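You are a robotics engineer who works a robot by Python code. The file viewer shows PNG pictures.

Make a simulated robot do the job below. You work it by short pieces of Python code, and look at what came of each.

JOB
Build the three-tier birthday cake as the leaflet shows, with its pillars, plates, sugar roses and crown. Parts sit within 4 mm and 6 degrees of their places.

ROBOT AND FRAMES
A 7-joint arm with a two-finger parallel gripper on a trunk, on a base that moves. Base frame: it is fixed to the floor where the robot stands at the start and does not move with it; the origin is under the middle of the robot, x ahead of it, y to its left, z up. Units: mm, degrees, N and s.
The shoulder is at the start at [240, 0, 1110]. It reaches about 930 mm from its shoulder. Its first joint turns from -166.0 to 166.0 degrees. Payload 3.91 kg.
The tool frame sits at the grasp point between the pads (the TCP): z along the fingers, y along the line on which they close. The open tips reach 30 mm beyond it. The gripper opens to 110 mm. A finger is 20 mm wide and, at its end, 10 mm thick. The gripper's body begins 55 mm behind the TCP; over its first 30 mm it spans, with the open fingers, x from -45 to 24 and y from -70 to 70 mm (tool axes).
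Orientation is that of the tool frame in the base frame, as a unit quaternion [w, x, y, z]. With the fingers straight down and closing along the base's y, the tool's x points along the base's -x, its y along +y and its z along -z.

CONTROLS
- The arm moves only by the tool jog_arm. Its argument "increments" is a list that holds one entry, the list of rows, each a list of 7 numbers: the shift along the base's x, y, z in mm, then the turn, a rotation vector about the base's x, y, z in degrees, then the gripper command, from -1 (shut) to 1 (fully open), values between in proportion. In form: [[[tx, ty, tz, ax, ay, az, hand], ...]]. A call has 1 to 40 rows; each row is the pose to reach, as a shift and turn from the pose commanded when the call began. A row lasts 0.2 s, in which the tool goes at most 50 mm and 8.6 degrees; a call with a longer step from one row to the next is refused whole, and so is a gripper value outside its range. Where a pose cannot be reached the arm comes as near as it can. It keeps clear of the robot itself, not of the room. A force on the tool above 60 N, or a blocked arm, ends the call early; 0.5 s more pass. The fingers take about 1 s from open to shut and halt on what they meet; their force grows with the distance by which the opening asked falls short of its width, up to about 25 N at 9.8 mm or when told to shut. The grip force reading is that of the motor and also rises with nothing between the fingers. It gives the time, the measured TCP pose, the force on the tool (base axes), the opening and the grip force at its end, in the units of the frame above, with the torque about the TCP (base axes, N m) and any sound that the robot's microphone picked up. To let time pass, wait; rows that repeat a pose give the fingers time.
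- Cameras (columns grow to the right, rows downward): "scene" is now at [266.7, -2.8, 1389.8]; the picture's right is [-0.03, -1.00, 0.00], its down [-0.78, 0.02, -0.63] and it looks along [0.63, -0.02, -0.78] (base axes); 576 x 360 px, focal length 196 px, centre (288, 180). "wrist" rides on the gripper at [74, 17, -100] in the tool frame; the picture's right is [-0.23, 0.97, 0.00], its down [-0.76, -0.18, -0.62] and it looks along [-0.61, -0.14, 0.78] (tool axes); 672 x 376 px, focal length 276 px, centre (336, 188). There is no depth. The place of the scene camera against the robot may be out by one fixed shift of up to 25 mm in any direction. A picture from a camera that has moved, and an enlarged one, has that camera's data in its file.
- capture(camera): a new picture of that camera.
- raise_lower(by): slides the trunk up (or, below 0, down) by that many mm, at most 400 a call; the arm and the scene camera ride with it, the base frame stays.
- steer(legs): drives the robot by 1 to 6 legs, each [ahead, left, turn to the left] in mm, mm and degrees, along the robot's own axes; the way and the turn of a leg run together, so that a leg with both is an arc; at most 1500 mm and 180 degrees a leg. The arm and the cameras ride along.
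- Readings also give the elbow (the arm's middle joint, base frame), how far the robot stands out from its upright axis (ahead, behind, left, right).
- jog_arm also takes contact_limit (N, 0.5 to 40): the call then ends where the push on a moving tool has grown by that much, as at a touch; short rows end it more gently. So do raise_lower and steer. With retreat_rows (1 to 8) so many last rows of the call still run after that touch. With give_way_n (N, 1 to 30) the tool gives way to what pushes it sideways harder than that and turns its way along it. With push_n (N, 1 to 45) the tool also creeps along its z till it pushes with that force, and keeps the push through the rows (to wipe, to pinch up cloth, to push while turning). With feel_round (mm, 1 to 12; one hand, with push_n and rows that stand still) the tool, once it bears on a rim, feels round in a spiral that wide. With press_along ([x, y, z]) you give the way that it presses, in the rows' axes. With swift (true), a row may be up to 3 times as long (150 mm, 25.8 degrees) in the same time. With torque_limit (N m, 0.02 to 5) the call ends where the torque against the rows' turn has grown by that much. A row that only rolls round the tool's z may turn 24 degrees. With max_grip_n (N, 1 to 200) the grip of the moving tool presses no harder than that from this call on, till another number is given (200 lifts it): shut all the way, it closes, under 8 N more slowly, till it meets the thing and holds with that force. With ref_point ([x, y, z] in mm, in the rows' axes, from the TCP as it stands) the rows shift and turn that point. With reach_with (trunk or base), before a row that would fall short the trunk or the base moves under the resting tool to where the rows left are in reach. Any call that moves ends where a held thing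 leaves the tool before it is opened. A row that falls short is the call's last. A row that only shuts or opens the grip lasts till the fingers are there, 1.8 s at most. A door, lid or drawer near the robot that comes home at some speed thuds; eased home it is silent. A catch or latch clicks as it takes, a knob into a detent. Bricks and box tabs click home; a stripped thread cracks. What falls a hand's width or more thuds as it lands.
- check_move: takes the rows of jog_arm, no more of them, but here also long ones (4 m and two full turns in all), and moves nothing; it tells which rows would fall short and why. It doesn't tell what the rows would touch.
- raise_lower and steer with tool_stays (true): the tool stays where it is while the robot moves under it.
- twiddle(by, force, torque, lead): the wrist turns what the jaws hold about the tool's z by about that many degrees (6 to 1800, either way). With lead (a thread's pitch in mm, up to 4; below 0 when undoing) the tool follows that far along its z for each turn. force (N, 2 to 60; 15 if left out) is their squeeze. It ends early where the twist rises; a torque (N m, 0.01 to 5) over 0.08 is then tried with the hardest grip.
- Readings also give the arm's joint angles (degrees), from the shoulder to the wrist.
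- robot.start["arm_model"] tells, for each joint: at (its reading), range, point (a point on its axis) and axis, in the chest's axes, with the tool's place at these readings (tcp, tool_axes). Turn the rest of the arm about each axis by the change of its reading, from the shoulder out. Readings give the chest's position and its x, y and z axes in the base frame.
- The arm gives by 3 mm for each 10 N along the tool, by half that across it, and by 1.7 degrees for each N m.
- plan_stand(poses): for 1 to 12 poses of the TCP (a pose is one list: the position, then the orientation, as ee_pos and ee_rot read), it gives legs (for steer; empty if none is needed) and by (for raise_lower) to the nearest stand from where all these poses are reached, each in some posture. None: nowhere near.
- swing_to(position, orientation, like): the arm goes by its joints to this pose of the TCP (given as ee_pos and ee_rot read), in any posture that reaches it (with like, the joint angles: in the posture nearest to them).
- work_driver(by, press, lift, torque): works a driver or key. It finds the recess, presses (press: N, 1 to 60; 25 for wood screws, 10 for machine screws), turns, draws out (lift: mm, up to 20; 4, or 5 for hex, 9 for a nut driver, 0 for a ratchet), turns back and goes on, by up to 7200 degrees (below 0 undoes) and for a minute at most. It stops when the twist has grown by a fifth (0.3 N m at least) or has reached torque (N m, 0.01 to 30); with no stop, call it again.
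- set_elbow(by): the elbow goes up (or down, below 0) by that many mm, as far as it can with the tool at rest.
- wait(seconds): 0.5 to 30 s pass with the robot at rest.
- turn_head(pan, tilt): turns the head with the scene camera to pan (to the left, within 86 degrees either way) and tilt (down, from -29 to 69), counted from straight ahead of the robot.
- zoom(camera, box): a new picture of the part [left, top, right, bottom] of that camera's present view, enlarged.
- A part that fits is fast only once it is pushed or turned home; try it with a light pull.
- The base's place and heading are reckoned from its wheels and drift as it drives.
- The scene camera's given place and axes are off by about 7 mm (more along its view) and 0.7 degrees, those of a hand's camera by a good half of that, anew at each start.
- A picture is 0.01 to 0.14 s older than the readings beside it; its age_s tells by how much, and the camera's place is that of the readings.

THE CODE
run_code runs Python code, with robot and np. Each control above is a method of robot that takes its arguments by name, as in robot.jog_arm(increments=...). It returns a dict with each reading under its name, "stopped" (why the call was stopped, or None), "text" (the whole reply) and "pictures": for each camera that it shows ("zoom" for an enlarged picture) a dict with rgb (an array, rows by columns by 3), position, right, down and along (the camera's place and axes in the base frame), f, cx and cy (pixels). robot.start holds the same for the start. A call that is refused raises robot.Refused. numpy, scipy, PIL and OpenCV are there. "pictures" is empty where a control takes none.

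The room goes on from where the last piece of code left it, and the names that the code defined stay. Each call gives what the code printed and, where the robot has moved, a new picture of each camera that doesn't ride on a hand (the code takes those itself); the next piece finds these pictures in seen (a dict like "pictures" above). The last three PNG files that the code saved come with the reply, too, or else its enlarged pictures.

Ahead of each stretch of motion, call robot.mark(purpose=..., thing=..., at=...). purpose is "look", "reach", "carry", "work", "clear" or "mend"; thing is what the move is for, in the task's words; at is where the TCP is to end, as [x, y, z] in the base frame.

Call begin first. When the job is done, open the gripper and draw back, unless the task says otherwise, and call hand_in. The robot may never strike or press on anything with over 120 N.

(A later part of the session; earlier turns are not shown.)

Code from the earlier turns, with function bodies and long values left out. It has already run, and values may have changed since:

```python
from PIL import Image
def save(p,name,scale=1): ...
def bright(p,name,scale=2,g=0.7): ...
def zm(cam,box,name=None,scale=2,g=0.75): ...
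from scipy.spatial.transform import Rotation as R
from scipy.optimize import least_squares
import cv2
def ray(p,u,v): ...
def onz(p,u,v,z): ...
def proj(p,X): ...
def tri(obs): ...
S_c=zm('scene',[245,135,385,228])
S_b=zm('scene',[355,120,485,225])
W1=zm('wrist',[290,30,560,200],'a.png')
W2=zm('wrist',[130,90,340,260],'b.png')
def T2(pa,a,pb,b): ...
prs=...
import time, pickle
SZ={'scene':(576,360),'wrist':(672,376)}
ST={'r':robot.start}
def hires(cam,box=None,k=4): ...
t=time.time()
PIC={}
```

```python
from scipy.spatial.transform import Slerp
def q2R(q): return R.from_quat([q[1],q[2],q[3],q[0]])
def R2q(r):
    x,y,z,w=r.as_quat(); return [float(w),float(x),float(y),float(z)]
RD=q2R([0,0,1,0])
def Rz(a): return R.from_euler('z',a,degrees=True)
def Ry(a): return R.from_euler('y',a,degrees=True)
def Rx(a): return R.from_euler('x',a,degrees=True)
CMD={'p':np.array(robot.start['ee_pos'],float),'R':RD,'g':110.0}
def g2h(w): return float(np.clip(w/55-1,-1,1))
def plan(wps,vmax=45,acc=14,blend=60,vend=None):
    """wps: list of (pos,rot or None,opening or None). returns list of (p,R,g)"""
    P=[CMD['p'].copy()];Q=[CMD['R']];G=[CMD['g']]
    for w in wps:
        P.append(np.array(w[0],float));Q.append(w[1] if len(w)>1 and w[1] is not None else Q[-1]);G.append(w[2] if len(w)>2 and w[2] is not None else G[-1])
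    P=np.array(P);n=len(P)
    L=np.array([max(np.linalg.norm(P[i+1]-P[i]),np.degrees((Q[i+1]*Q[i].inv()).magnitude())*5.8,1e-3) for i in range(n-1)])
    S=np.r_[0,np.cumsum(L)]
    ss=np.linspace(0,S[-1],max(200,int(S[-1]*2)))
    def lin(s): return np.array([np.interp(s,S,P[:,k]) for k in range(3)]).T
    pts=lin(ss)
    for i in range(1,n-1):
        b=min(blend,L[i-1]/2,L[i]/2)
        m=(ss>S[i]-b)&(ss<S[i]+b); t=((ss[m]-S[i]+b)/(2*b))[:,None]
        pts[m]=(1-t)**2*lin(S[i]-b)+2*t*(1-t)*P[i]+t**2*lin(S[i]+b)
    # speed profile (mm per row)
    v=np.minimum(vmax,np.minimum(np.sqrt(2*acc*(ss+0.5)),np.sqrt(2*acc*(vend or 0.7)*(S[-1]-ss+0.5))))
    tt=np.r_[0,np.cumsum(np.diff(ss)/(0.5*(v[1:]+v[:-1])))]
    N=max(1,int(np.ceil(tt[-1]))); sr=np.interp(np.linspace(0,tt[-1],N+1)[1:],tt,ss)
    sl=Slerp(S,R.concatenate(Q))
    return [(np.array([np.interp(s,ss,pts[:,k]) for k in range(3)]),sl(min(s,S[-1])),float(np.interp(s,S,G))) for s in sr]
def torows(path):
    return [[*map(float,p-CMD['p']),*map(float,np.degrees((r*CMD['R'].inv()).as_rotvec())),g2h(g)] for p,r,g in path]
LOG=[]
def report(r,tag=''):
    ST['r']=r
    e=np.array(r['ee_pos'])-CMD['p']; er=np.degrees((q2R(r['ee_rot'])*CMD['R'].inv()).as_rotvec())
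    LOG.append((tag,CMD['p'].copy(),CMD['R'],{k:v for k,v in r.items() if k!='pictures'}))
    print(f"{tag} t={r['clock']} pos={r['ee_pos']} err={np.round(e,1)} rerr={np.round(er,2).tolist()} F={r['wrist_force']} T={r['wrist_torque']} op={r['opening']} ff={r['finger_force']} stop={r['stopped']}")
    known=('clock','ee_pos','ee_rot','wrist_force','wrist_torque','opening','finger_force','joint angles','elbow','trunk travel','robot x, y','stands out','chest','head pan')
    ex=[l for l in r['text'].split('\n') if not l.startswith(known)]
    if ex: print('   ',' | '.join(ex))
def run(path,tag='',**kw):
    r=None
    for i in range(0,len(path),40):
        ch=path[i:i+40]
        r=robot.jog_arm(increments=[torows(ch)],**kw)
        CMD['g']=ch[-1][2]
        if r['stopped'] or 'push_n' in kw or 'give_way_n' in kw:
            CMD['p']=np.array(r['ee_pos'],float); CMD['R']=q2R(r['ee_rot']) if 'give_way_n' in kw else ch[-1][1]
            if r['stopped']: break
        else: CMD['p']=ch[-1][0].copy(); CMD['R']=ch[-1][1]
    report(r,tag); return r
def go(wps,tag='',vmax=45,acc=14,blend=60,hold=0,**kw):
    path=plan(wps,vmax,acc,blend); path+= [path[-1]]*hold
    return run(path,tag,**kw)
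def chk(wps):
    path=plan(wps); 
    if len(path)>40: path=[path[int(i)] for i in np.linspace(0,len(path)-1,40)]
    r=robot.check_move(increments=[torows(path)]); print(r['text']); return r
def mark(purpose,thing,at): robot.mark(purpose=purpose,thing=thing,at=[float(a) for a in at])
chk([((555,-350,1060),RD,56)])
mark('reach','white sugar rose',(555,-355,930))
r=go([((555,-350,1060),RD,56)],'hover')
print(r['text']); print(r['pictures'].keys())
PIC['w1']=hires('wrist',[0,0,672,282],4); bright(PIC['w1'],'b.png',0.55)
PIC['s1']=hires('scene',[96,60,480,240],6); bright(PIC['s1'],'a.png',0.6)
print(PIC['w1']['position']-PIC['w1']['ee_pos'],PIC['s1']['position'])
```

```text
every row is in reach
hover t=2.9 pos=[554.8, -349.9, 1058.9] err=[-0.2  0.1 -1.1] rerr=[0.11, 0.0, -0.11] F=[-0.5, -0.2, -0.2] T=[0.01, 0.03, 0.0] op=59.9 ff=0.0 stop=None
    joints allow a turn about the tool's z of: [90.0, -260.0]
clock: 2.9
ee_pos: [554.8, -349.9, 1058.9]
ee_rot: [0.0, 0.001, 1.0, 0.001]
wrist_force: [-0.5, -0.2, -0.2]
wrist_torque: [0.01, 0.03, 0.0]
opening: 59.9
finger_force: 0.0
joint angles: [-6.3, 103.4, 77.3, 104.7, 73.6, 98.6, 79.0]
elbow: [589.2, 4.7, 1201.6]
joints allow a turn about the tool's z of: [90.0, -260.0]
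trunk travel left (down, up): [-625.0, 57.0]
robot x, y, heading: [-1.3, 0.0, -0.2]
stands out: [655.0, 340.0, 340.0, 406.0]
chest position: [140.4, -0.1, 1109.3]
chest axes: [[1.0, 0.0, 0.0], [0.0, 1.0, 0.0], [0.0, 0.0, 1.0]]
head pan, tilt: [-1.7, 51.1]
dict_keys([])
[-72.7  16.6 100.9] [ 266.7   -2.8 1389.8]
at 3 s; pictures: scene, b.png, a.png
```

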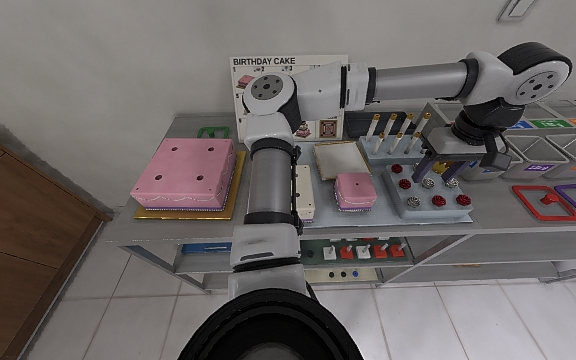

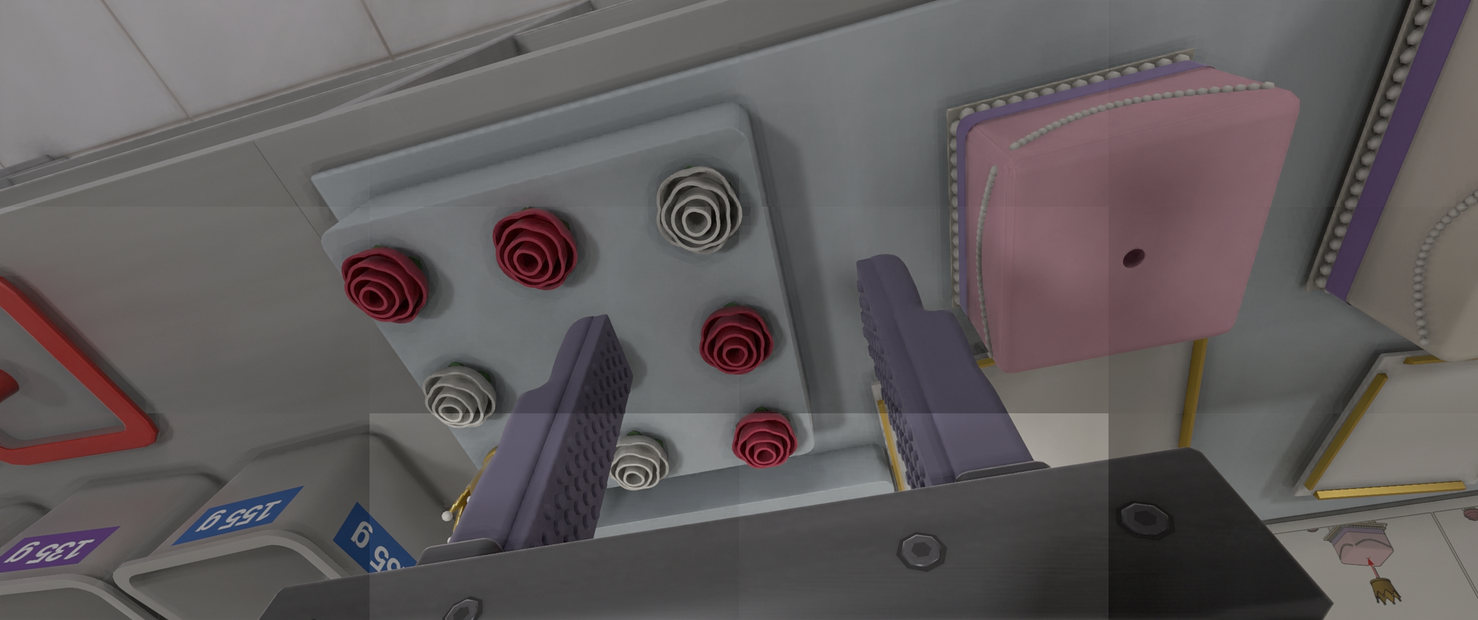

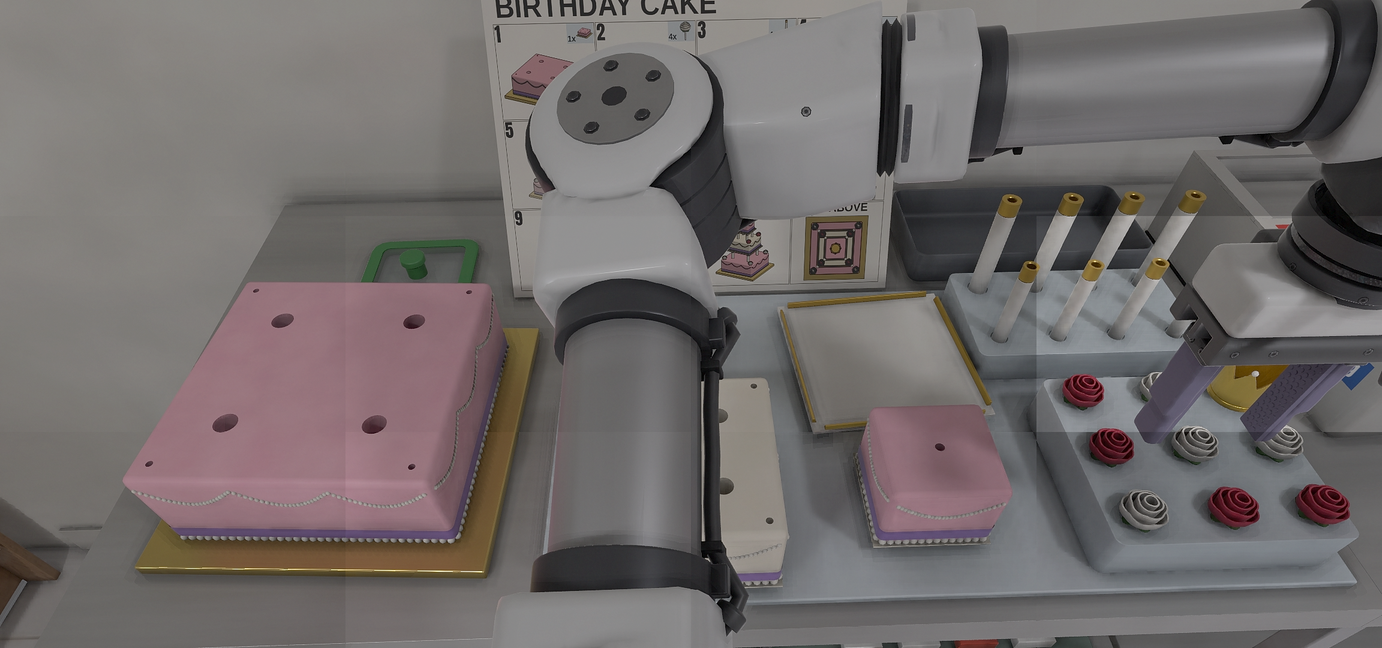

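```python
from PIL import ImageDraw
def hole(p,u,v,rad,thr=0.8):
    """centre of a dark hole near (u,v); rad = about its radius in px"""
    a=p['rgb'].astype(float).mean(2); w=int(rad*2.0)+4
    x0,y0=int(max(0,u-w)),int(max(0,v-w)); c=a[y0:int(v+w),x0:int(u+w)]
    if c.size<25: return None
    c=cv2.GaussianBlur(c,(0,0),0.7); s=4
    C=cv2.resize(c,None,fx=s,fy=s,interpolation=cv2.INTER_CUBIC)
    bg=np.median(C); m=(C<bg*thr).astype('uint8')
    cs,_=cv2.findContours(m,cv2.RETR_EXTERNAL,cv2.CHAIN_APPROX_NONE); best=None
    for k in cs:
        if len(k)<12: continue
        h=cv2.convexHull(k); M=cv2.moments(h)
        if M['m00']<0.2*np.pi*(rad*s)**2 or M['m00']>3*np.pi*(rad*s)**2: continue
        cx,cy=(M['m10']/M['m00']+.5)/s+x0,(M['m01']/M['m00']+.5)/s+y0
        d=np.hypot(cx-u,cy-v)
        if best is None or d<best[0]:
            el=cv2.fitEllipse(k); best=(d,cx,cy,max(el[1])/s,min(el[1])/s)
    return None if best is None else best[1:]
def sheet(items,name,w=40,s=4,cols=6,g=0.7):
    """items: (picture,u,v,label)"""
    n=len(items); rows=(n+cols-1)//cols; S=2*w*s
    im=Image.new('RGB',(cols*S,rows*S)); 
    for i,(p,u,v,l) in enumerate(items):
        x0,y0=int(round(u))-w,int(round(v))-w
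        c=Image.fromarray(p['rgb']).crop((x0,y0,x0+2*w,y0+2*w)); a=np.asarray(c).astype(float)/255
        a=a**g; a=a/max(a.max(),0.1)
        c=Image.fromarray((a*255).astype('uint8')).resize((S,S),Image.BICUBIC); d=ImageDraw.Draw(c)
        X,Y=(u-x0)*s,(v-y0)*s
        for a0,a1 in((-12,-4),(4,12)):
            d.line([X+a0,Y,X+a1,Y],fill=(0,255,0)); d.line([X,Y+a0,X,Y+a1],fill=(0,255,0))
        d.text((3,3),l,fill=(255,255,0)); d.rectangle([0,0,S-1,S-1],outline=(0,0,0))
        im.paste(c,((i%cols)*S,(i//cols)*S))
    im.save(name)
OBS={}  # (pic,name)->(u,v)
H={'s1':(0.6,{'B_FL':(256,290,5),'B_FR':(469,292,5),'B_NL':(149,464,6),'B_NR':(411,467,6),'BP_FL':(282,320,15),'BP_FR':(414,322,15),'BP_NL':(225,423,17),'BP_NR':(374,424,17)}),
's0':(0.6,{'M_FL':(596,391,5),'M_FR':(753,386,5),'M_NL':(587,526,6),'M_NR':(769,521,6),'MP_FL':(633,418,14),'MP_FR':(718,415,14),'MP_NL':(631,489,15),'MP_NR':(723,486,15),'T':(940,447,7)}),
'w0':(0.55,{'T':(746,352,8),'M_NR':(942,226,8),'M_NL':(1169,175,8),'M_FR':(948,390,6),'MP_NL':(1106,236,21),'B_NR':(1394,215,8),'BP_NR':(1435,265,27),'BP_FR':(1354,410,21)}),
'w1':(0.55,{'T':(1134,258,18)})}
items=[]
for k,(sc,d) in H.items():
    for n,(u,v,rad) in d.items():
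        h=hole(PIC[k],u/sc,v/sc,rad,0.85)
        if h: OBS[k,n]=h[:2]; items.append((PIC[k],h[0],h[1],f'{k} {n} {h[2]:.1f} {h[3]:.1f}'))
        else: print('none',k,n)
sheet(items,'a.png',w=32,s=3,cols=7)
C={'s0':(0.6,{'matNR':(1356,584),'TbNL':(872,547),'TbNR':(987,543),'MbNR':(784,585),'MbNL':(578,591),'LpNL':(813,433),'LpNR':(993,412),'rNL':(1149,502),'rNM':(1240,501),'rNR':(1330,498),'rML':(1119,438),'rFL':(1090,384),'rMR':(1287,435),'rFM':(1167,381),'SpFL':(607,306),'SpFR':(713,312)}),
'w0':(0.55,{'matNR':(328,291),'TbNL':(794,238),'TbNR':(673,266),'MbNR':(894,171),'MbNL':(1136,114),'LpNL':(855,361),'LpNR':(671,410),'rNL':(529,329),'rNM':(442,348),'rNR':(364,366),'rML':(564,393),'rFL':(594,448)}),
'w1':(0.55,{'matNR':(310,175),'TbNL':(1194,48),'TbNR':(947,108),'rNL':(696,219),'rNM':(528,262),'rNR':(373,298),'rML':(735,354),'rFL':(768,454),'rMR':(451,411),'rFM':(635,477),'SpFR':(1295,494)})}
items=[(PIC[k],u/sc,v/sc,f'{k} {n}') for k,(sc,d) in C.items() for n,(u,v) in d.items()]
sheet(items[:20],'b.png',w=25,s=5,cols=5); sheet(items[20:],'c.png',w=25,s=5,cols=5)
```

```text
at 3 s; pictures: a.png, b.png, c.png
```

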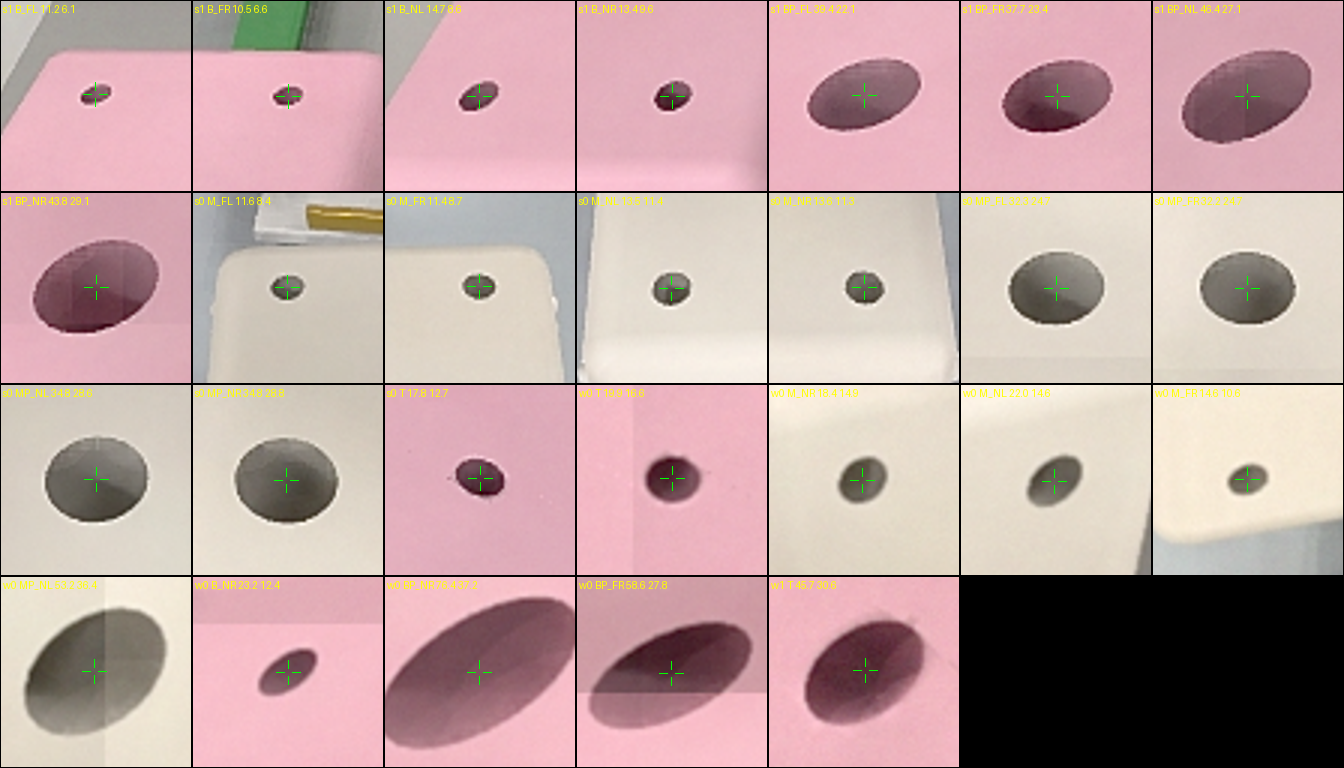

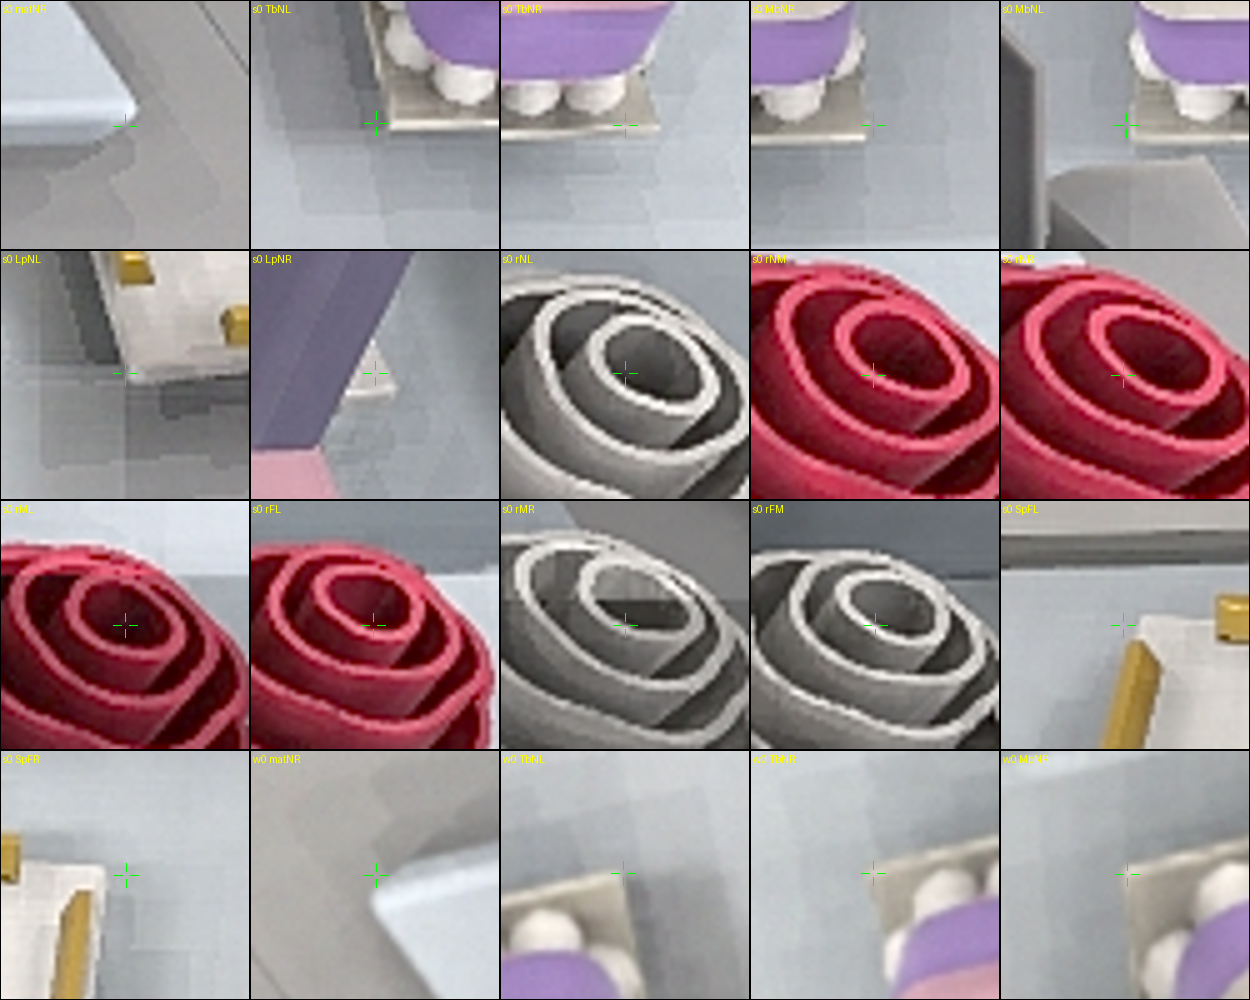

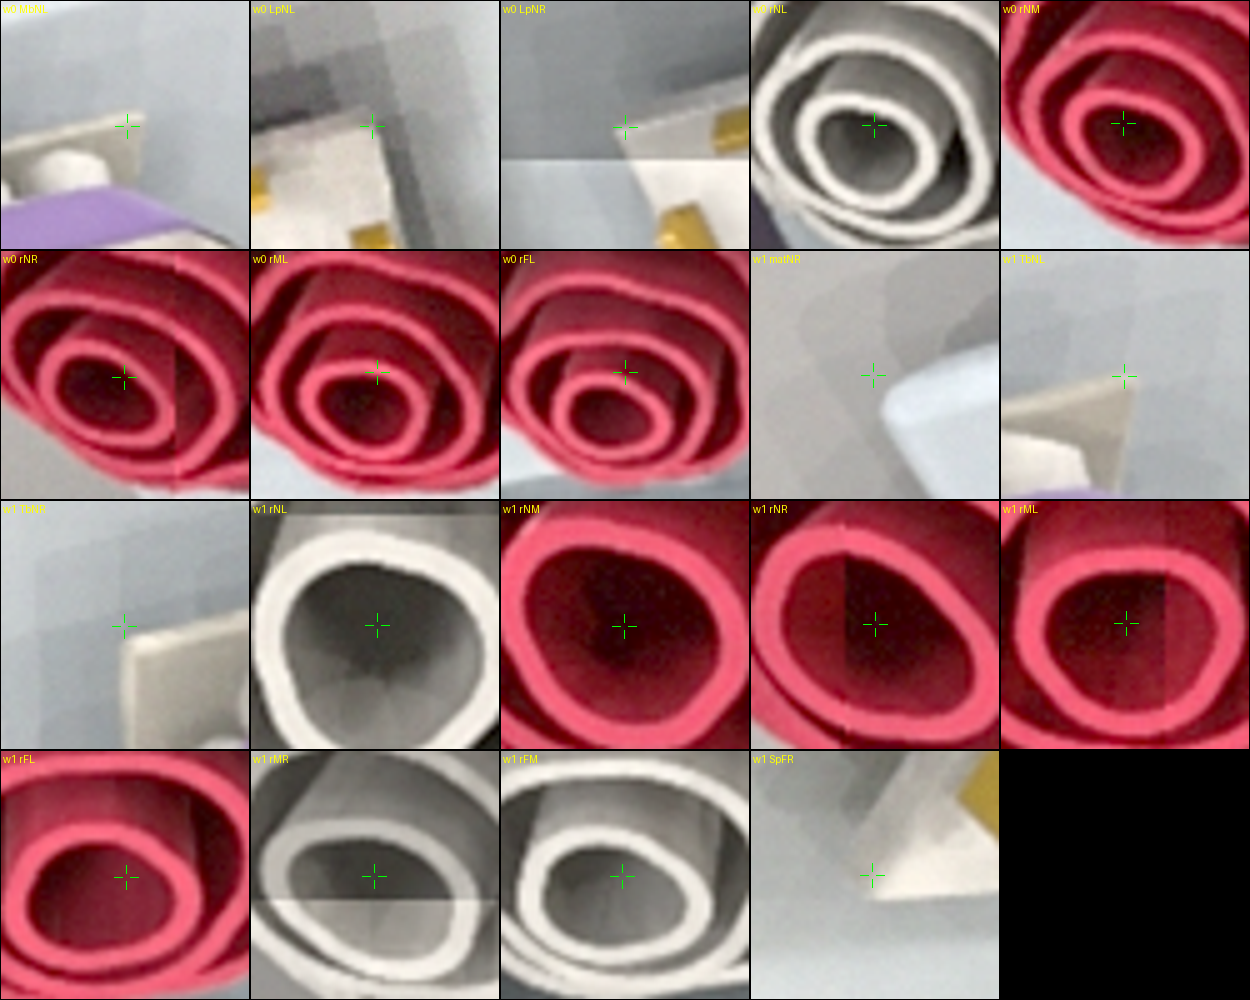

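```python
def fromsheet(items,pts,w,s,cols):
    S=2*w*s
    for i,((p,u,v,l),xy) in enumerate(zip(items,pts)):
        if xy is None: continue
        k,n=l.split()[:2]
        OBS[k,n]=(int(round(u))-w+(xy[0]+.5-(i%cols)*S)/s, int(round(v))-w+(xy[1]+.5-(i//cols)*S)/s)
fromsheet(items[:20],[(136,108),(389,127),(660,127),(867,137),(1130,139),(129,375),(396,387),(654,363),(902,352),(1157,352),(125,613),(368,603),(642,600),(892,607),(1141,617),(105,867),(371,900),(622,872),(869,875),(1124,868)],25,5,5)
fromsheet(items[20:],[(144,112),(375,120),(615,130),(868,151),(1133,143),(107,393),(360,411),(612,416),(882,407),(1134,377),(125,640),(381,650),(622,634),(877,634),(1130,642),(102,896),(371,901),(615,897),(874,900)],25,5,5)
def camR(p):
    M=np.array([p['right'],p['down'],p['along']],float).T
    U,_,Vt=np.linalg.svd(M); return U@Vt
CAL={'scene':np.zeros(6),'wrist':np.zeros(6)}
VIEW={}
def corr(p,cal=None,dv=None):
    c=CAL[p['cam']] if cal is None else cal
    M=camR(p); pos=np.array(p['position'],float)+M@c[:3]; M=M@R.from_rotvec(np.radians(c[3:])).as_matrix()
    if dv is not None:
        pos=pos+dv[:3]; M=R.from_rotvec(np.radians(dv[3:])).as_matrix()@M
    q=dict(p); q.update(position=pos,right=M[:,0],down=M[:,1],along=M[:,2]); return q
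def cp(k): return corr(PIC[k],None,VIEW.get(k))
PT={}
def zgroup(n):
    if n.startswith(('B_','BP_')): return 'B'
    if n.startswith(('M_','MP_')): return 'M'
    if n.startswith(('Tb','Mb')): return 'b'
    if n.startswith(('Lp',)): return 'Lp'
    if n.startswith(('Sp',)): return 'Sp'
    if n[0]=='r': return 'r'
    if n.startswith('PB'): return 'PB'
    if n.startswith('PM'): return 'PM'
    return None
EXTRA=[]
def ba(sv=(0.4,0.04),verbose=True):
    names=sorted({n for k,n in OBS}); views=sorted({k for k,n in OBS if PIC[k]['cam']=='wrist'})
    groups=sorted({zgroup(n) for n in names}-{None})
    X0=[]
    for n in names:
        if n not in PT:
            ob=[(cp(k),*uv) for (k,m),uv in OBS.items() if m==n]
            PT[n]=tri(ob)[0] if len({tuple(np.round(o[0]['position'])) for o in ob})>1 else onz(*ob[0],930)
        X0.append(PT[n])
    x0=np.r_[CAL['scene'],CAL['wrist'],np.concatenate([VIEW.get(k,np.zeros(6)) for k in views]),np.concatenate(X0)]
    ix={n:i for i,n in enumerate(names)}; keys=list(OBS); o=12+6*len(views)
    byv={}
    for k,n in keys: byv.setdefault(k,[]).append(n)
    def res(x,raw=False):
        X=x[o:].reshape(-1,3); out=[]; rr={}
        for k,ns in byv.items():
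            p=PIC[k]
            q=corr(p,x[:6]) if p['cam']=='scene' else corr(p,x[6:12],x[12+6*views.index(k):18+6*views.index(k)])
            e=(proj(q,X[[ix[n] for n in ns]])-np.array([OBS[k,n] for n in ns]))*1100/p['f']
            out.append(e.ravel()/0.7)
            if raw: rr.update({(k,n):e[i] for i,n in enumerate(ns)})
        if raw: return rr
        out+= [x[:3]/15,x[3:6]/0.7,x[6:9]/3,x[9:12]/0.4]
        for i in range(len(views)): out+=[x[12+6*i:15+6*i]/sv[0],x[15+6*i:18+6*i]/sv[1]]
        for g in groups:
            z=X[[ix[n] for n in names if zgroup(n)==g],2]; out.append((z-z.mean())/0.2)
        out.append((X-np.array(X0)).ravel()/300)
        for f in EXTRA: out.append(np.atleast_1d(f(x,{n:X[ix[n]] for n in names})))
        return np.concatenate(out)
    s=least_squares(res,x0,loss='soft_l1',f_scale=2,x_scale='jac'); x=s.x
    CAL['scene']=x[:6].copy(); CAL['wrist']=x[6:12].copy()
    for i,k in enumerate(views): VIEW[k]=x[12+6*i:18+6*i].copy()
    for n in names: PT[n]=x[o+3*ix[n]:o+3*ix[n]+3].copy()
    cov=np.linalg.pinv(s.jac.T@s.jac); sd=np.sqrt(np.diag(cov))
    rr=res(x,True)
    print('scene',np.round(x[:6],2).tolist(),'wrist',np.round(x[6:12],2).tolist(),'sd',np.round(sd[6:12],2).tolist())
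    print('rms',np.sqrt(np.mean([e@e for e in rr.values()])),'bad',{k:np.round(e,1).tolist() for k,e in rr.items() if np.linalg.norm(e)>2})
    if verbose:
        for k in views: print(k,np.round(VIEW[k],2).tolist())
        for n in names: print(n,PT[n],sd[o+3*ix[n]:o+3*ix[n]+3])
ba()
```

```text
scene [10.92, -6.04, 8.52, -0.05, -0.35, 0.21] wrist [0.35, -0.32, -0.33, -0.01, -0.46, 0.03] sd [2.95, 2.95, 2.95, 0.17, 0.14, 0.24]
rms 0.3365404907889228 bad {}
w0 [-0.04, -0.07, 0.08, -0.01, -0.0, -0.0]
w1 [0.04, 0.08, -0.08, 0.0, 0.0, -0.0]
BP_FL [766.5 345.6 954.3] [5.1 4.1 3.4]
BP_FR [760.6 225.7 954.3] [4.6 3.6 3.4]
BP_NL [646.4 351.2 954.3] [4.6 4.  3.4]
BP_NR [640.8 231.2 954.3] [4.1 3.6 3.4]
B_FL [809.7 384.8 954.3] [5.6 4.3 3.4]
B_FR [800.1 182.7 954.3] [4.7 3.6 3.4]
B_NL [607.4 394.1 954.3] [4.6 4.2 3.4]
B_NR [598.  192.1 954.3] [3.9 3.5 3.4]
LpNL [ 680.2 -134.5  879.2] [3.7 3.2 3.6]
LpNR [ 696.9 -308.1  879.3] [3.5 3.2 3.6]
MP_FL [640.5  24.8 953.9] [3.7 3.2 3.3]
MP_FR [640.7 -43.4 953.9] [3.6 3.2 3.3]
MP_NL [572.4  24.6 953.9] [3.5 3.2 3.2]
MP_NR [572.6 -43.6 953.9] [3.4 3.1 3.3]
M_FL [671.6  56.  953.9] [3.9 3.3 3.3]
M_FR [672.  -74.3 953.9] [3.5 3.1 3.3]
M_NL [541.3  55.5 953.9] [3.5 3.2 3.2]
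M_NR [541.7 -74.7 953.9] [3.3 3.1 3.2]
MbNL [526.3  70.4 880.3] [3.7 3.2 3.2]
MbNR [526.5 -89.7 880.3] [3.4 3.1 3.2]
SpFL [862.4  61.4 880.6] [4.2 3.5 3.5]
SpFR [849.  -47.2 880.6] [3.8 3.4 3.5]
T [ 606.8 -214.6  949.3] [3.2 3.1 3.1]
TbNL [ 559.  -166.7  880.3] [3.3 3.1 3.1]
TbNR [ 559.2 -262.7  880.4] [3.2 3.1 3.1]
matNR [ 523.7 -554.   864.6] [3.2 3.4 3.4]
rFL [ 686.3 -369.3  933.4] [3.2 3.1 3.2]
rFM [ 686.7 -439.3  933.4] [3.2 3.2 3.2]
rML [ 624.6 -369.9  933.5] [3.1 3.1 3.2]
rMR [ 625.  -510.1  933.4] [3.2 3.2 3.2]
rNL [ 562.2 -369.8  933.4] [3.1 3.1 3.1]
rNM [ 562.6 -439.9  933.4] [3.1 3.1 3.2]
rNR [ 562.6 -509.6  933.4] [3.1 3.2 3.2]
at 3 s; pictures: none, as the robot has not moved
```

```python
def crop(p,box,name,s=1,g=0.7,pts=None,lines=None):
    box=[int(b) for b in box]
    c=Image.fromarray(p['rgb']).crop(box); a=(np.asarray(c)/255.)**g; a=a/max(np.percentile(a,99.8),.1)
    c=Image.fromarray((a.clip(0,1)*255).astype('uint8')).resize((int(c.width*s),int(c.height*s)),Image.BICUBIC); d=ImageDraw.Draw(c)
    for u,v in (pts if pts is not None else []):
        X,Y=(u-box[0])*s,(v-box[1])*s; d.line([X-6,Y,X+6,Y],fill=(0,255,0)); d.line([X,Y-6,X,Y+6],fill=(0,255,0))
    for ln in (lines or []):
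        d.line([((u-box[0])*s,(v-box[1])*s) for u,v in ln],fill=(0,255,255))
    if name: c.save(name)
    return c
def ortho(p,z,xr,yr,res=0.25):
    xs=np.arange(xr[1],xr[0],-res)-res/2; ys=np.arange(yr[1],yr[0],-res)-res/2
    X,Y=np.meshgrid(xs,ys,indexing='ij'); uv=proj(p,np.c_[X.ravel(),Y.ravel(),np.full(X.size,z)]).reshape(*X.shape,2)-0.5
    return cv2.remap(p['rgb'],uv[...,0].astype('float32'),uv[...,1].astype('float32'),cv2.INTER_CUBIC)
def oshow(ims,name,xr,yr,res,step=20,g=0.7,cols=None,marks=None):
    out=[]
    for a in ims:
        a=(a/255.)**g; a=(a/max(np.percentile(a,99.7),.1)).clip(0,1); c=Image.fromarray((a*255).astype('uint8')); d=ImageDraw.Draw(c)
        for x in np.arange(np.ceil(xr[0]/step)*step,xr[1],step):
            v=(xr[1]-x)/res; d.line([0,v,8,v],fill=(255,255,0)); d.text((10,v-5),str(int(x)),fill=(255,255,0))
            for y in np.arange(np.ceil(yr[0]/step)*step,yr[1],step):
                u=(yr[1]-y)/res; d.line([u-2,v,u+2,v],fill=(0,255,255)); d.line([u,v-2,u,v+2],fill=(0,255,255))
        for y in np.arange(np.ceil(yr[0]/step)*step,yr[1],step):
            u=(yr[1]-y)/res; d.line([u,0,u,8],fill=(255,255,0)); d.text((u-10,10),str(int(y)),fill=(255,255,0))
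        for m in (marks or []):
            u,v=(yr[1]-m[1])/res,(xr[1]-m[0])/res; rr=(m[2] if len(m)>2 else 1)/res
            d.ellipse([u-rr,v-rr,u+rr,v+rr],outline=(0,255,0))
        out.append(c)
    cols=cols or len(out); w,h=out[0].size; im=Image.new('RGB',(w*cols,h*((len(out)+cols-1)//cols)))
    for i,c in enumerate(out): im.paste(c,((i%cols)*w,(i//cols)*h))
    im.save(name)
def tool2base(p,X): return p['ee_pos']+q2R(p['ee_rot']).apply(X)
cs=[]
for k,boxes in (('w0',[(800,560,1100,860),(1700,380,2000,680)]),('w1',[(940,520,1240,820),(1500,420,1800,720)])):
    p=cp(k); o=p['opening']/2
    pts=proj(p,tool2base(p,np.array([[x,y*s,30] for s in(-1,1) for x in(-10,10) for y in (o,)])))
    for b in boxes: cs.append(crop(p,b,None,2,pts=pts))
im=Image.new('RGB',(1200,1200))
for i,c in enumerate(cs): im.paste(c,((i%2)*600,(i//2)*600))
im.save('a.png')
xr,yr=(515,725),(-545,-325)
oshow([ortho(cp(k),904.6,xr,yr,0.35) for k in('s0','w1')],'b.png',xr,yr,0.35)
```

```text
at 3 s; pictures: a.png, b.png
```

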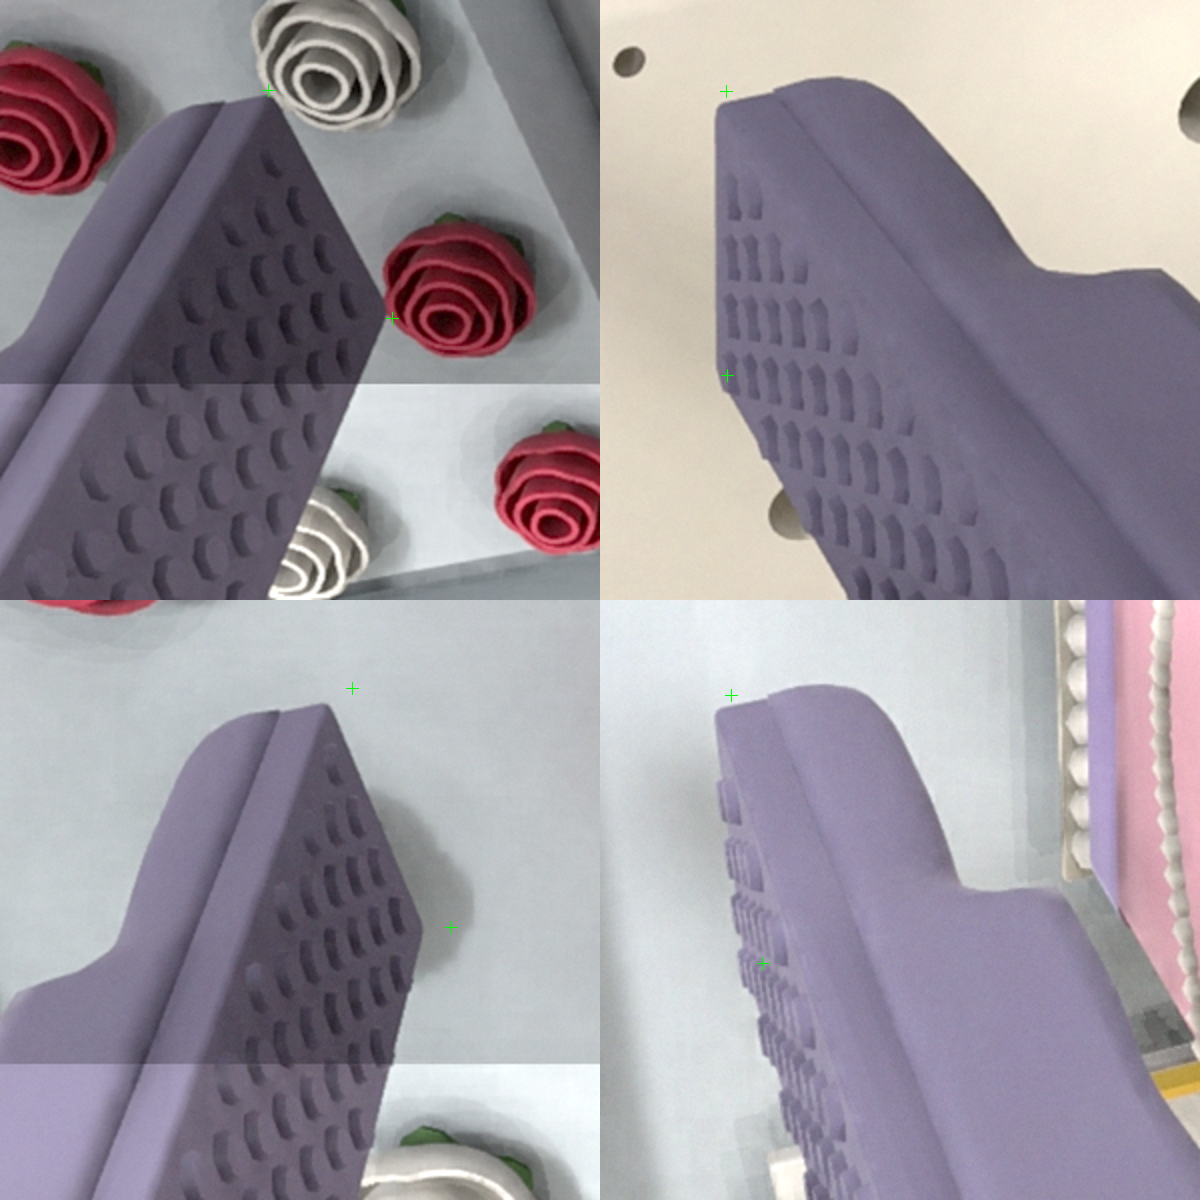

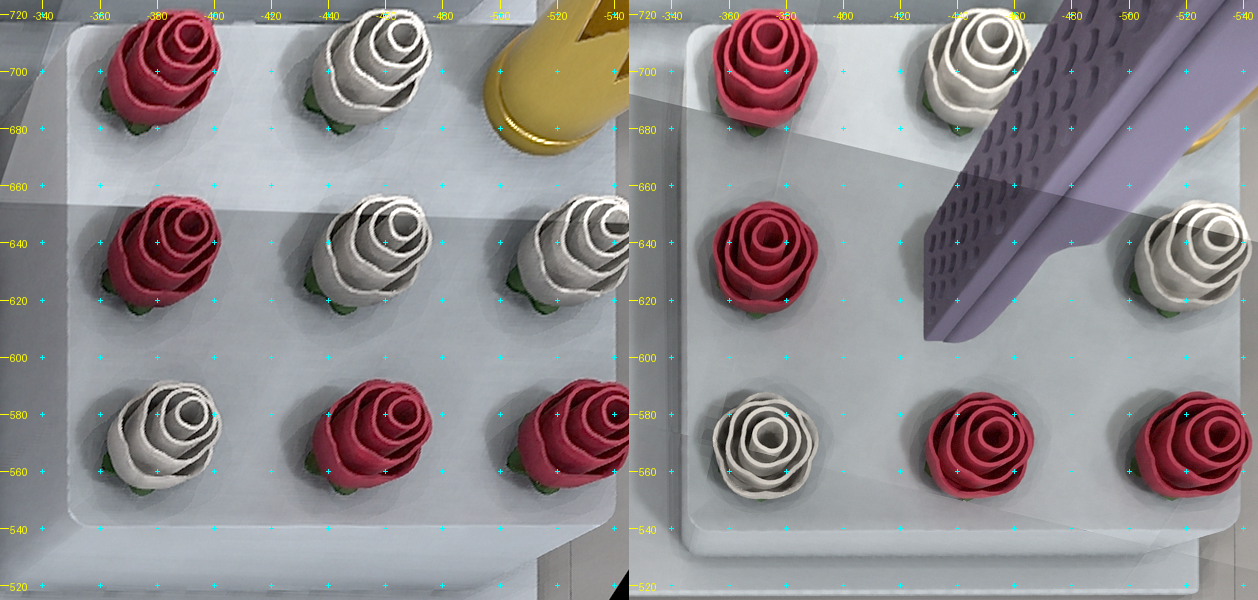

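```python
Rct_nom=(RD.inv().as_matrix()@camR(PIC['w0']))  # camera axes in tool frame (as reported)
print(np.round(Rct_nom.T,4).tolist())
print(np.round((q2R(PIC['w1']['ee_rot']).inv().as_matrix()@camR(PIC['w1'])).T,4).tolist())
fo={'w0':[((10,-1),(935,607.5)),((-10,-1),(994,717)),((10,1),(1758.5,432.5)),((-10,1),(1759.5,566))],
'w1':[((10,-1),(1103.5,572)),((-10,-1),(1151,686.5)),((10,1),(1557.5,475))]}
def fres(x):
    M=Rct_nom@R.from_rotvec(np.radians(CAL['wrist'][3:])).as_matrix(); out=[]
    for k,o in(('w0',110+x[3]),('w1',x[4])):
        q=dict(PIC[k]); q.update(position=x[:3],right=M[:,0],down=M[:,1],along=M[:,2])
        for (xx,s),uv in fo[k]: out+=list(proj(q,[xx*x[5],s*o/2,30])-uv)
    return np.r_[out,(x[3]-1)/0.5,(x[5]-1)/0.03]
s=least_squares(fres,[74,17,-100,1,60,1]); print(np.round(s.x,2).tolist(),np.round(s.fun,1))
```

```text
[[-0.2276, 0.9738, 0.0003], [-0.7616, -0.1778, -0.6232], [-0.6068, -0.1421, 0.782]]
[[-0.226, 0.9741, 0.0005], [-0.7622, -0.1766, -0.6228], [-0.6066, -0.1412, 0.7823]]
[74.0, 19.08, -101.82, 1.08, 61.43, 0.97] [ 0.1  1.3  0.2  0.3 -0.1 -1.3 -0.3  0.  -0.3  0.5  0.5 -0.3 -0.  -0.4
  0.2 -1.1]
at 3 s; pictures: none, as the robot has not moved
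```

```python
CIT=np.array([74.0,19.08,-101.82]); CNOM=np.array([73.5,17.2,-100.0])
EXTRA[:]=[lambda x,P:(Rct_nom@x[6:9]+CNOM-CIT)/0.6]
ba(verbose=False)
DIFF=[]
def toolpose(p):
    q=corr(p); Rt=camR(p)@Rct_nom.T
    return q['position']-Rt@CIT, R.from_matrix(Rt)
TP={}
def where(pr=True):
    p=robot.capture(camera='wrist')['pictures']['wrist']; p['cam']='wrist'
    t,Rt=toolpose(p); TP['p']=t; TP['R']=Rt; TP['off']=t-CMD['p']
    DIFF.append(Rt.inv().apply(np.array(p['position'])-np.array(ST['r']['ee_pos'])))
    if pr: print('   tcp',np.round(t,2).tolist(),'off',np.round(TP['off'],2).tolist(),'rot',np.round(np.degrees((Rt*CMD['R'].inv()).as_rotvec()),2).tolist(),'cam-ee',DIFF[-1])
    return t
_plan=plan
def plan(wps,vmax=45,acc=14,blend=60,vend=None):
    # the opening is ordered in one step at the start of its leg
    path=_plan(wps,vmax,acc,blend,vend)
    G=[CMD['g']]
    for w in wps: G.append(w[2] if len(w)>2 and w[2] is not None else G[-1])
    out=[]; j=0; steps=[g for i,g in enumerate(G) if i==0 or g!=G[i-1]]
    for p,r,g in path:
        while j+1<len(steps) and (g-steps[j])*(steps[j+1]-steps[j])>1e-6 and not (j>0 and cur_hold(g,steps[j-1],steps[j])): j+=1
        out.append((p,r,steps[j]))
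    return out
def cur_hold(g,a,b): return min(a,b)<g<max(a,b)
where()
for n in ('rNL','T','B_NR'): print(n,PT[n])
tg=np.r_[PT['rNL'][:2],PT['rNL'][2]+10]
mark('reach','white sugar rose',tg)
go([(tg+[0,0,40]-TP['off'],RD),(tg-TP['off'],RD)],'down',vmax=35,acc=10); where()
PIC['w2']=hires('wrist',[112,0,560,282],3); bright(PIC['w2'],'a.png',0.8)
p=cp('w2'); print(proj(p,PT['rNL'])*0.8)
```

```text
scene [9.55, -6.96, 7.11, -0.05, -0.35, 0.21] wrist [1.66, 0.39, -1.93, -0.01, -0.46, 0.03] sd [0.59, 0.59, 0.59, 0.17, 0.14, 0.24]
rms 0.3365827368181714 bad {}
   tcp [555.55, -350.39, 1059.66] off [0.55, -0.39, -0.34] rot [0.11, 0.03, -0.02] cam-ee [  72.8   16.8 -100.8]
rNL [ 562.  -368.4  935.1]
T [ 606.7 -213.3  951. ]
B_NR [597.8 193.5 956. ]
down t=4.6 pos=[561.6, -367.3, 945.5] err=[0.1 0.7 0. ] rerr=[0.11, 0.0, -0.11] F=[0.3, -0.7, 0.0] T=[0.01, 0.0, 0.0] op=56.2 ff=0.2 stop=None
    joints allow a turn about the tool's z of: [90.0, -260.0]
   tcp [561.0, -366.6, 945.96] off [-0.49, 1.44, 0.48] rot [0.13, 0.11, -0.05] cam-ee [  74.1   18.  -100.5]
[527.1 406. ]
at 5 s; pictures: scene, a.png
```

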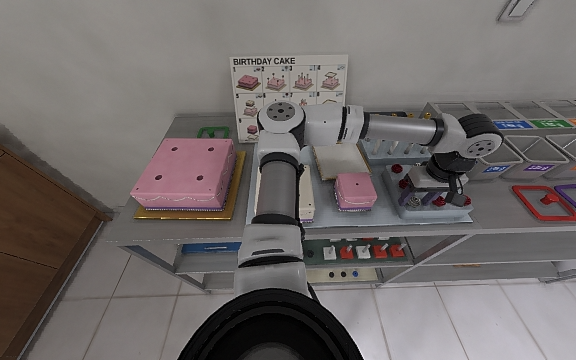

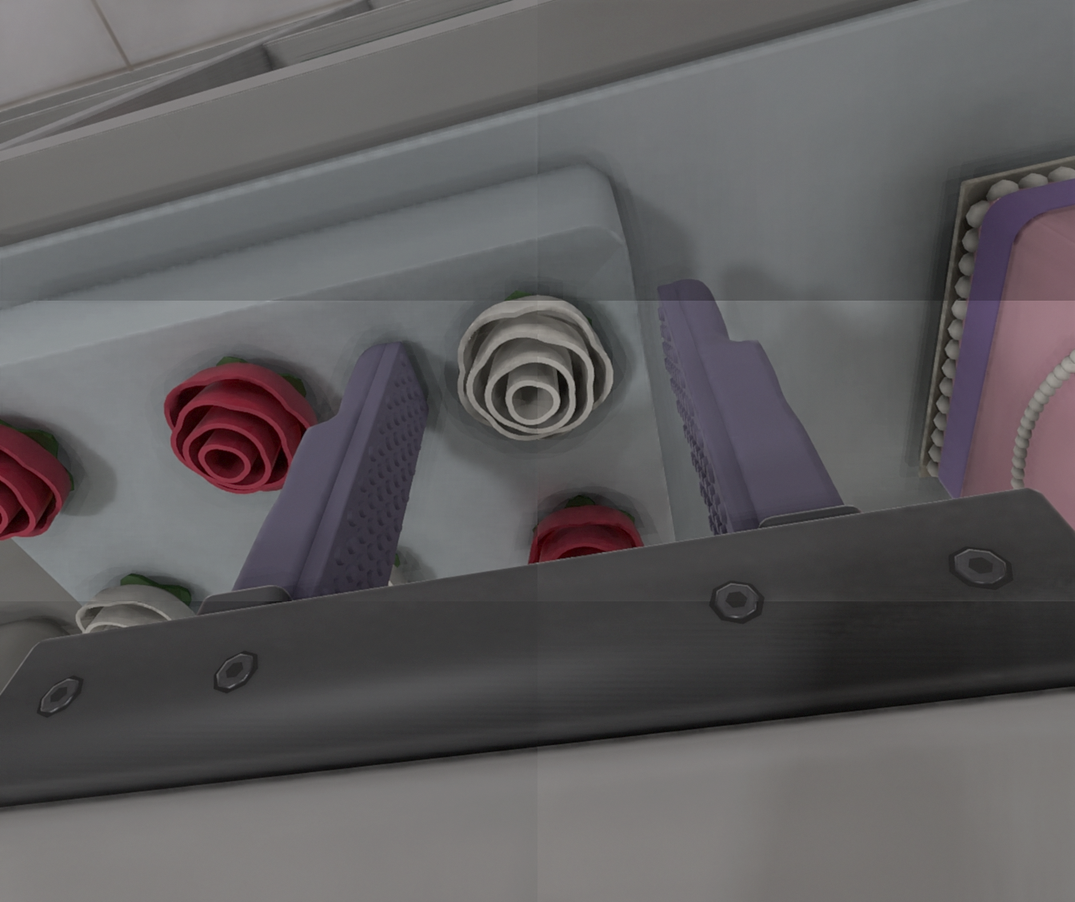

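```python
from scipy.ndimage import map_coordinates
from scipy.signal import find_peaks
def snap(key,cam='wrist'):
    p=robot.capture(camera=cam)['pictures'][cam]; p['cam']=cam; p['ee_pos']=np.array(ST['r']['ee_pos']); p['ee_rot']=np.array(ST['r']['ee_rot']); p['opening']=ST['r']['opening']
    PIC[key]=p; return p
def zoomat(key,uv,k=6):
    p=PIC[key]; W,H=SZ[p['cam']]; 
    u,v=(uv[0]-p['cx'])*(275.9 if p['cam']=='wrist' else 196.1)/p['f']+W/2,(uv[1]-p['cy'])*(275.9 if p['cam']=='wrist' else 196.1)/p['f']+H/2
    if not(0<u<W and 0<v<H): return None
    w,h=W/k,H/k; x0=float(np.clip(round(u-w/2),0,W-w)); y0=float(np.clip(round(v-h/2),0,H-h))
    z=robot.zoom(camera=p['cam'],box=[x0,y0,x0+w,y0+h])['pictures']['zoom']; z['cam']=p['cam']; return z
def conv(a,b,uv): return np.array([(uv[0]-a['cx'])*b['f']/a['f']+b['cx'],(uv[1]-a['cy'])*b['f']/a['f']+b['cy']])
def ring(z,u,v,rad):
    a=cv2.GaussianBlur(z['rgb'][...,0].astype(float),(0,0),max(0.7,rad/25))
    for it in range(4):
        pts=[]
        for t in np.linspace(0,2*np.pi,60,endpoint=False):
            rs=np.linspace(0.3*rad,1.6*rad,80); pr=map_coordinates(a,[v-.5+rs*np.sin(t),u-.5+rs*np.cos(t)],order=1)
            pk,_=find_peaks(pr,prominence=0.3*(pr.max()-pr.min()))
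            if len(pk): 
                k=pk[0]; lo=k; hi=k; th=pr[k]-0.2*(pr.max()-pr.min())
                while lo>0 and pr[lo-1]>th: lo-=1
                while hi<79 and pr[hi+1]>th: hi+=1
                r_=(rs[lo]+rs[hi])/2; pts.append((u+r_*np.cos(t),v+r_*np.sin(t)))
        if len(pts)<25: return None
        pts=np.array(pts,'float32'); keep=np.ones(len(pts),bool)
        for j in range(3):
            (cx,cy),(A,B),an=cv2.fitEllipse(pts[keep]); c,s=np.cos(np.radians(an)),np.sin(np.radians(an))
            d=pts-[cx,cy]; e=np.hypot((d@[c,s])/(A/2),(d@[-s,c])/(B/2))-1; keep=np.abs(e)<max(0.12,2*np.median(np.abs(e)))
        u,v=cx,cy
    return u,v,max(A,B),min(A,B)
def rad_of(n):
    if n[0]=='r': return 4.0
    if n.startswith('BP'): return 9.0
    if n.startswith('MP'): return 7.5
    if n.startswith('PB'): return 3.5
    if n.startswith('PM'): return 3.0
    if n=='T': return 3.5
    return 2.7
def measure(key,names,out='a.png',store=True):
    q=cp(key); items=[]; res={}
    for n in names:
        if (PT[n]-q['position'])@q['along']<10: continue
        uv=proj(q,PT[n]); z=zoomat(key,uv)
        if z is None: continue
        zu=conv(q,z,uv); rad=rad_of(n)*z['f']/((PT[n]-q['position'])@q['along'])
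        try: h=ring(z,*zu,rad) if n[0]=='r' else hole(z,*zu,rad*0.9,0.85 if n[0]!='P' else 0.6)
        except Exception as ex: h=None
        if h is None: print('none',n); hh=zu
        else:
            hh=h[:2]; res[n]=conv(z,q,hh)
            if store: OBS[key,n]=tuple(res[n])
        w=int(max(rad*2,20)); c=crop(z,(hh[0]-w,hh[1]-w,hh[0]+w,hh[1]+w),None,110/w,pts=[hh]).resize((220,220)); ImageDraw.Draw(c).text((3,3),n+('' if h else ' NONE'),fill=(255,255,0)); items.append(c)
    if out and items:
        cols=min(6,len(items)); im=Image.new('RGB',(220*cols,220*((len(items)+cols-1)//cols)))
        for i,c in enumerate(items): im.paste(c,((i%cols)*220,(i//cols)*220))
        im.save(out)
    return res
snap('w2'); measure('w2',['rNL','rNM'])
def tcp_of(key):
    q=cp(key); Rt=camR(PIC[key])@Rct_nom.T
    if key in VIEW: Rt=R.from_rotvec(np.radians(VIEW[key][3:])).as_matrix()@Rt
    return q['position']-Rt@CIT
ba(sv=(0.7,0.06),verbose=False)
for k in VIEW: print(k,np.round(VIEW[k],2).tolist(),tcp_of(k),PIC[k]['ee_pos'])
print(PT['rNL'],PT['rNL']-tcp_of('w2'),CMD['p'])
```

```text
scene [10.02, -7.15, 6.8, -0.11, -0.44, 0.24] wrist [1.66, 0.39, -1.93, 0.07, -0.38, 0.05] sd [0.59, 0.59, 0.59, 0.17, 0.16, 0.26]
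rms 0.33110681075308723 bad {}
w0 [-0.13, -0.15, 0.1, -0.01, -0.0, -0.0] [ 447.1 -179.5 1220.7] [ 446.2 -180.2 1220.8]
w1 [-0.26, 0.61, -0.13, 0.01, 0.01, -0.01] [ 555.3 -349.8 1059.5] [ 554.8 -349.9 1058.9]
w2 [0.37, -0.41, 0.02, -0.01, -0.01, 0.0] [ 561.4 -367.   946. ] [ 561.6 -367.3  945.5]
[ 561.4 -367.4  935.3] [ -0.   -0.3 -10.7] [ 561.5 -368.   945.5]
at 5 s; pictures: a.png
```

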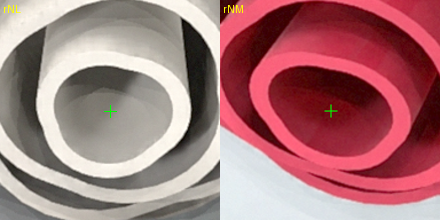

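```python
def grip(w,force=None,n=1,tag='grip'):
    kw={} if force is None else {'max_grip_n':force}
    return run([(CMD['p'].copy(),CMD['R'],w)]*n,tag,**kw)
_report=report
def report(r,tag=''):
    r=dict(r); r['text']='\n'.join(l for l in r['text'].split('\n') if not l.startswith('joints allow')); _report(r,tag)
grip(0,12,1)
snap('g1'); print(measure('g1',['rNL'],out=None,store=False), OBS['w2','rNL'])
```

```text
grip t=6.5 pos=[561.6, -367.2, 945.6] err=[0.1 0.8 0.1] rerr=[0.11, 0.0, -0.11] F=[-0.2, -0.5, 0.5] T=[0.01, 0.02, -0.01] op=31.8 ff=12.1 stop=None
    mean force: [-0.03, 0.12, -0.01]
{'rNL': array([334.7, 167. ])} (np.float64(333.626283117982), np.float64(167.35009161710812))
at 7 s; pictures: scene, 085_zoom.png
```

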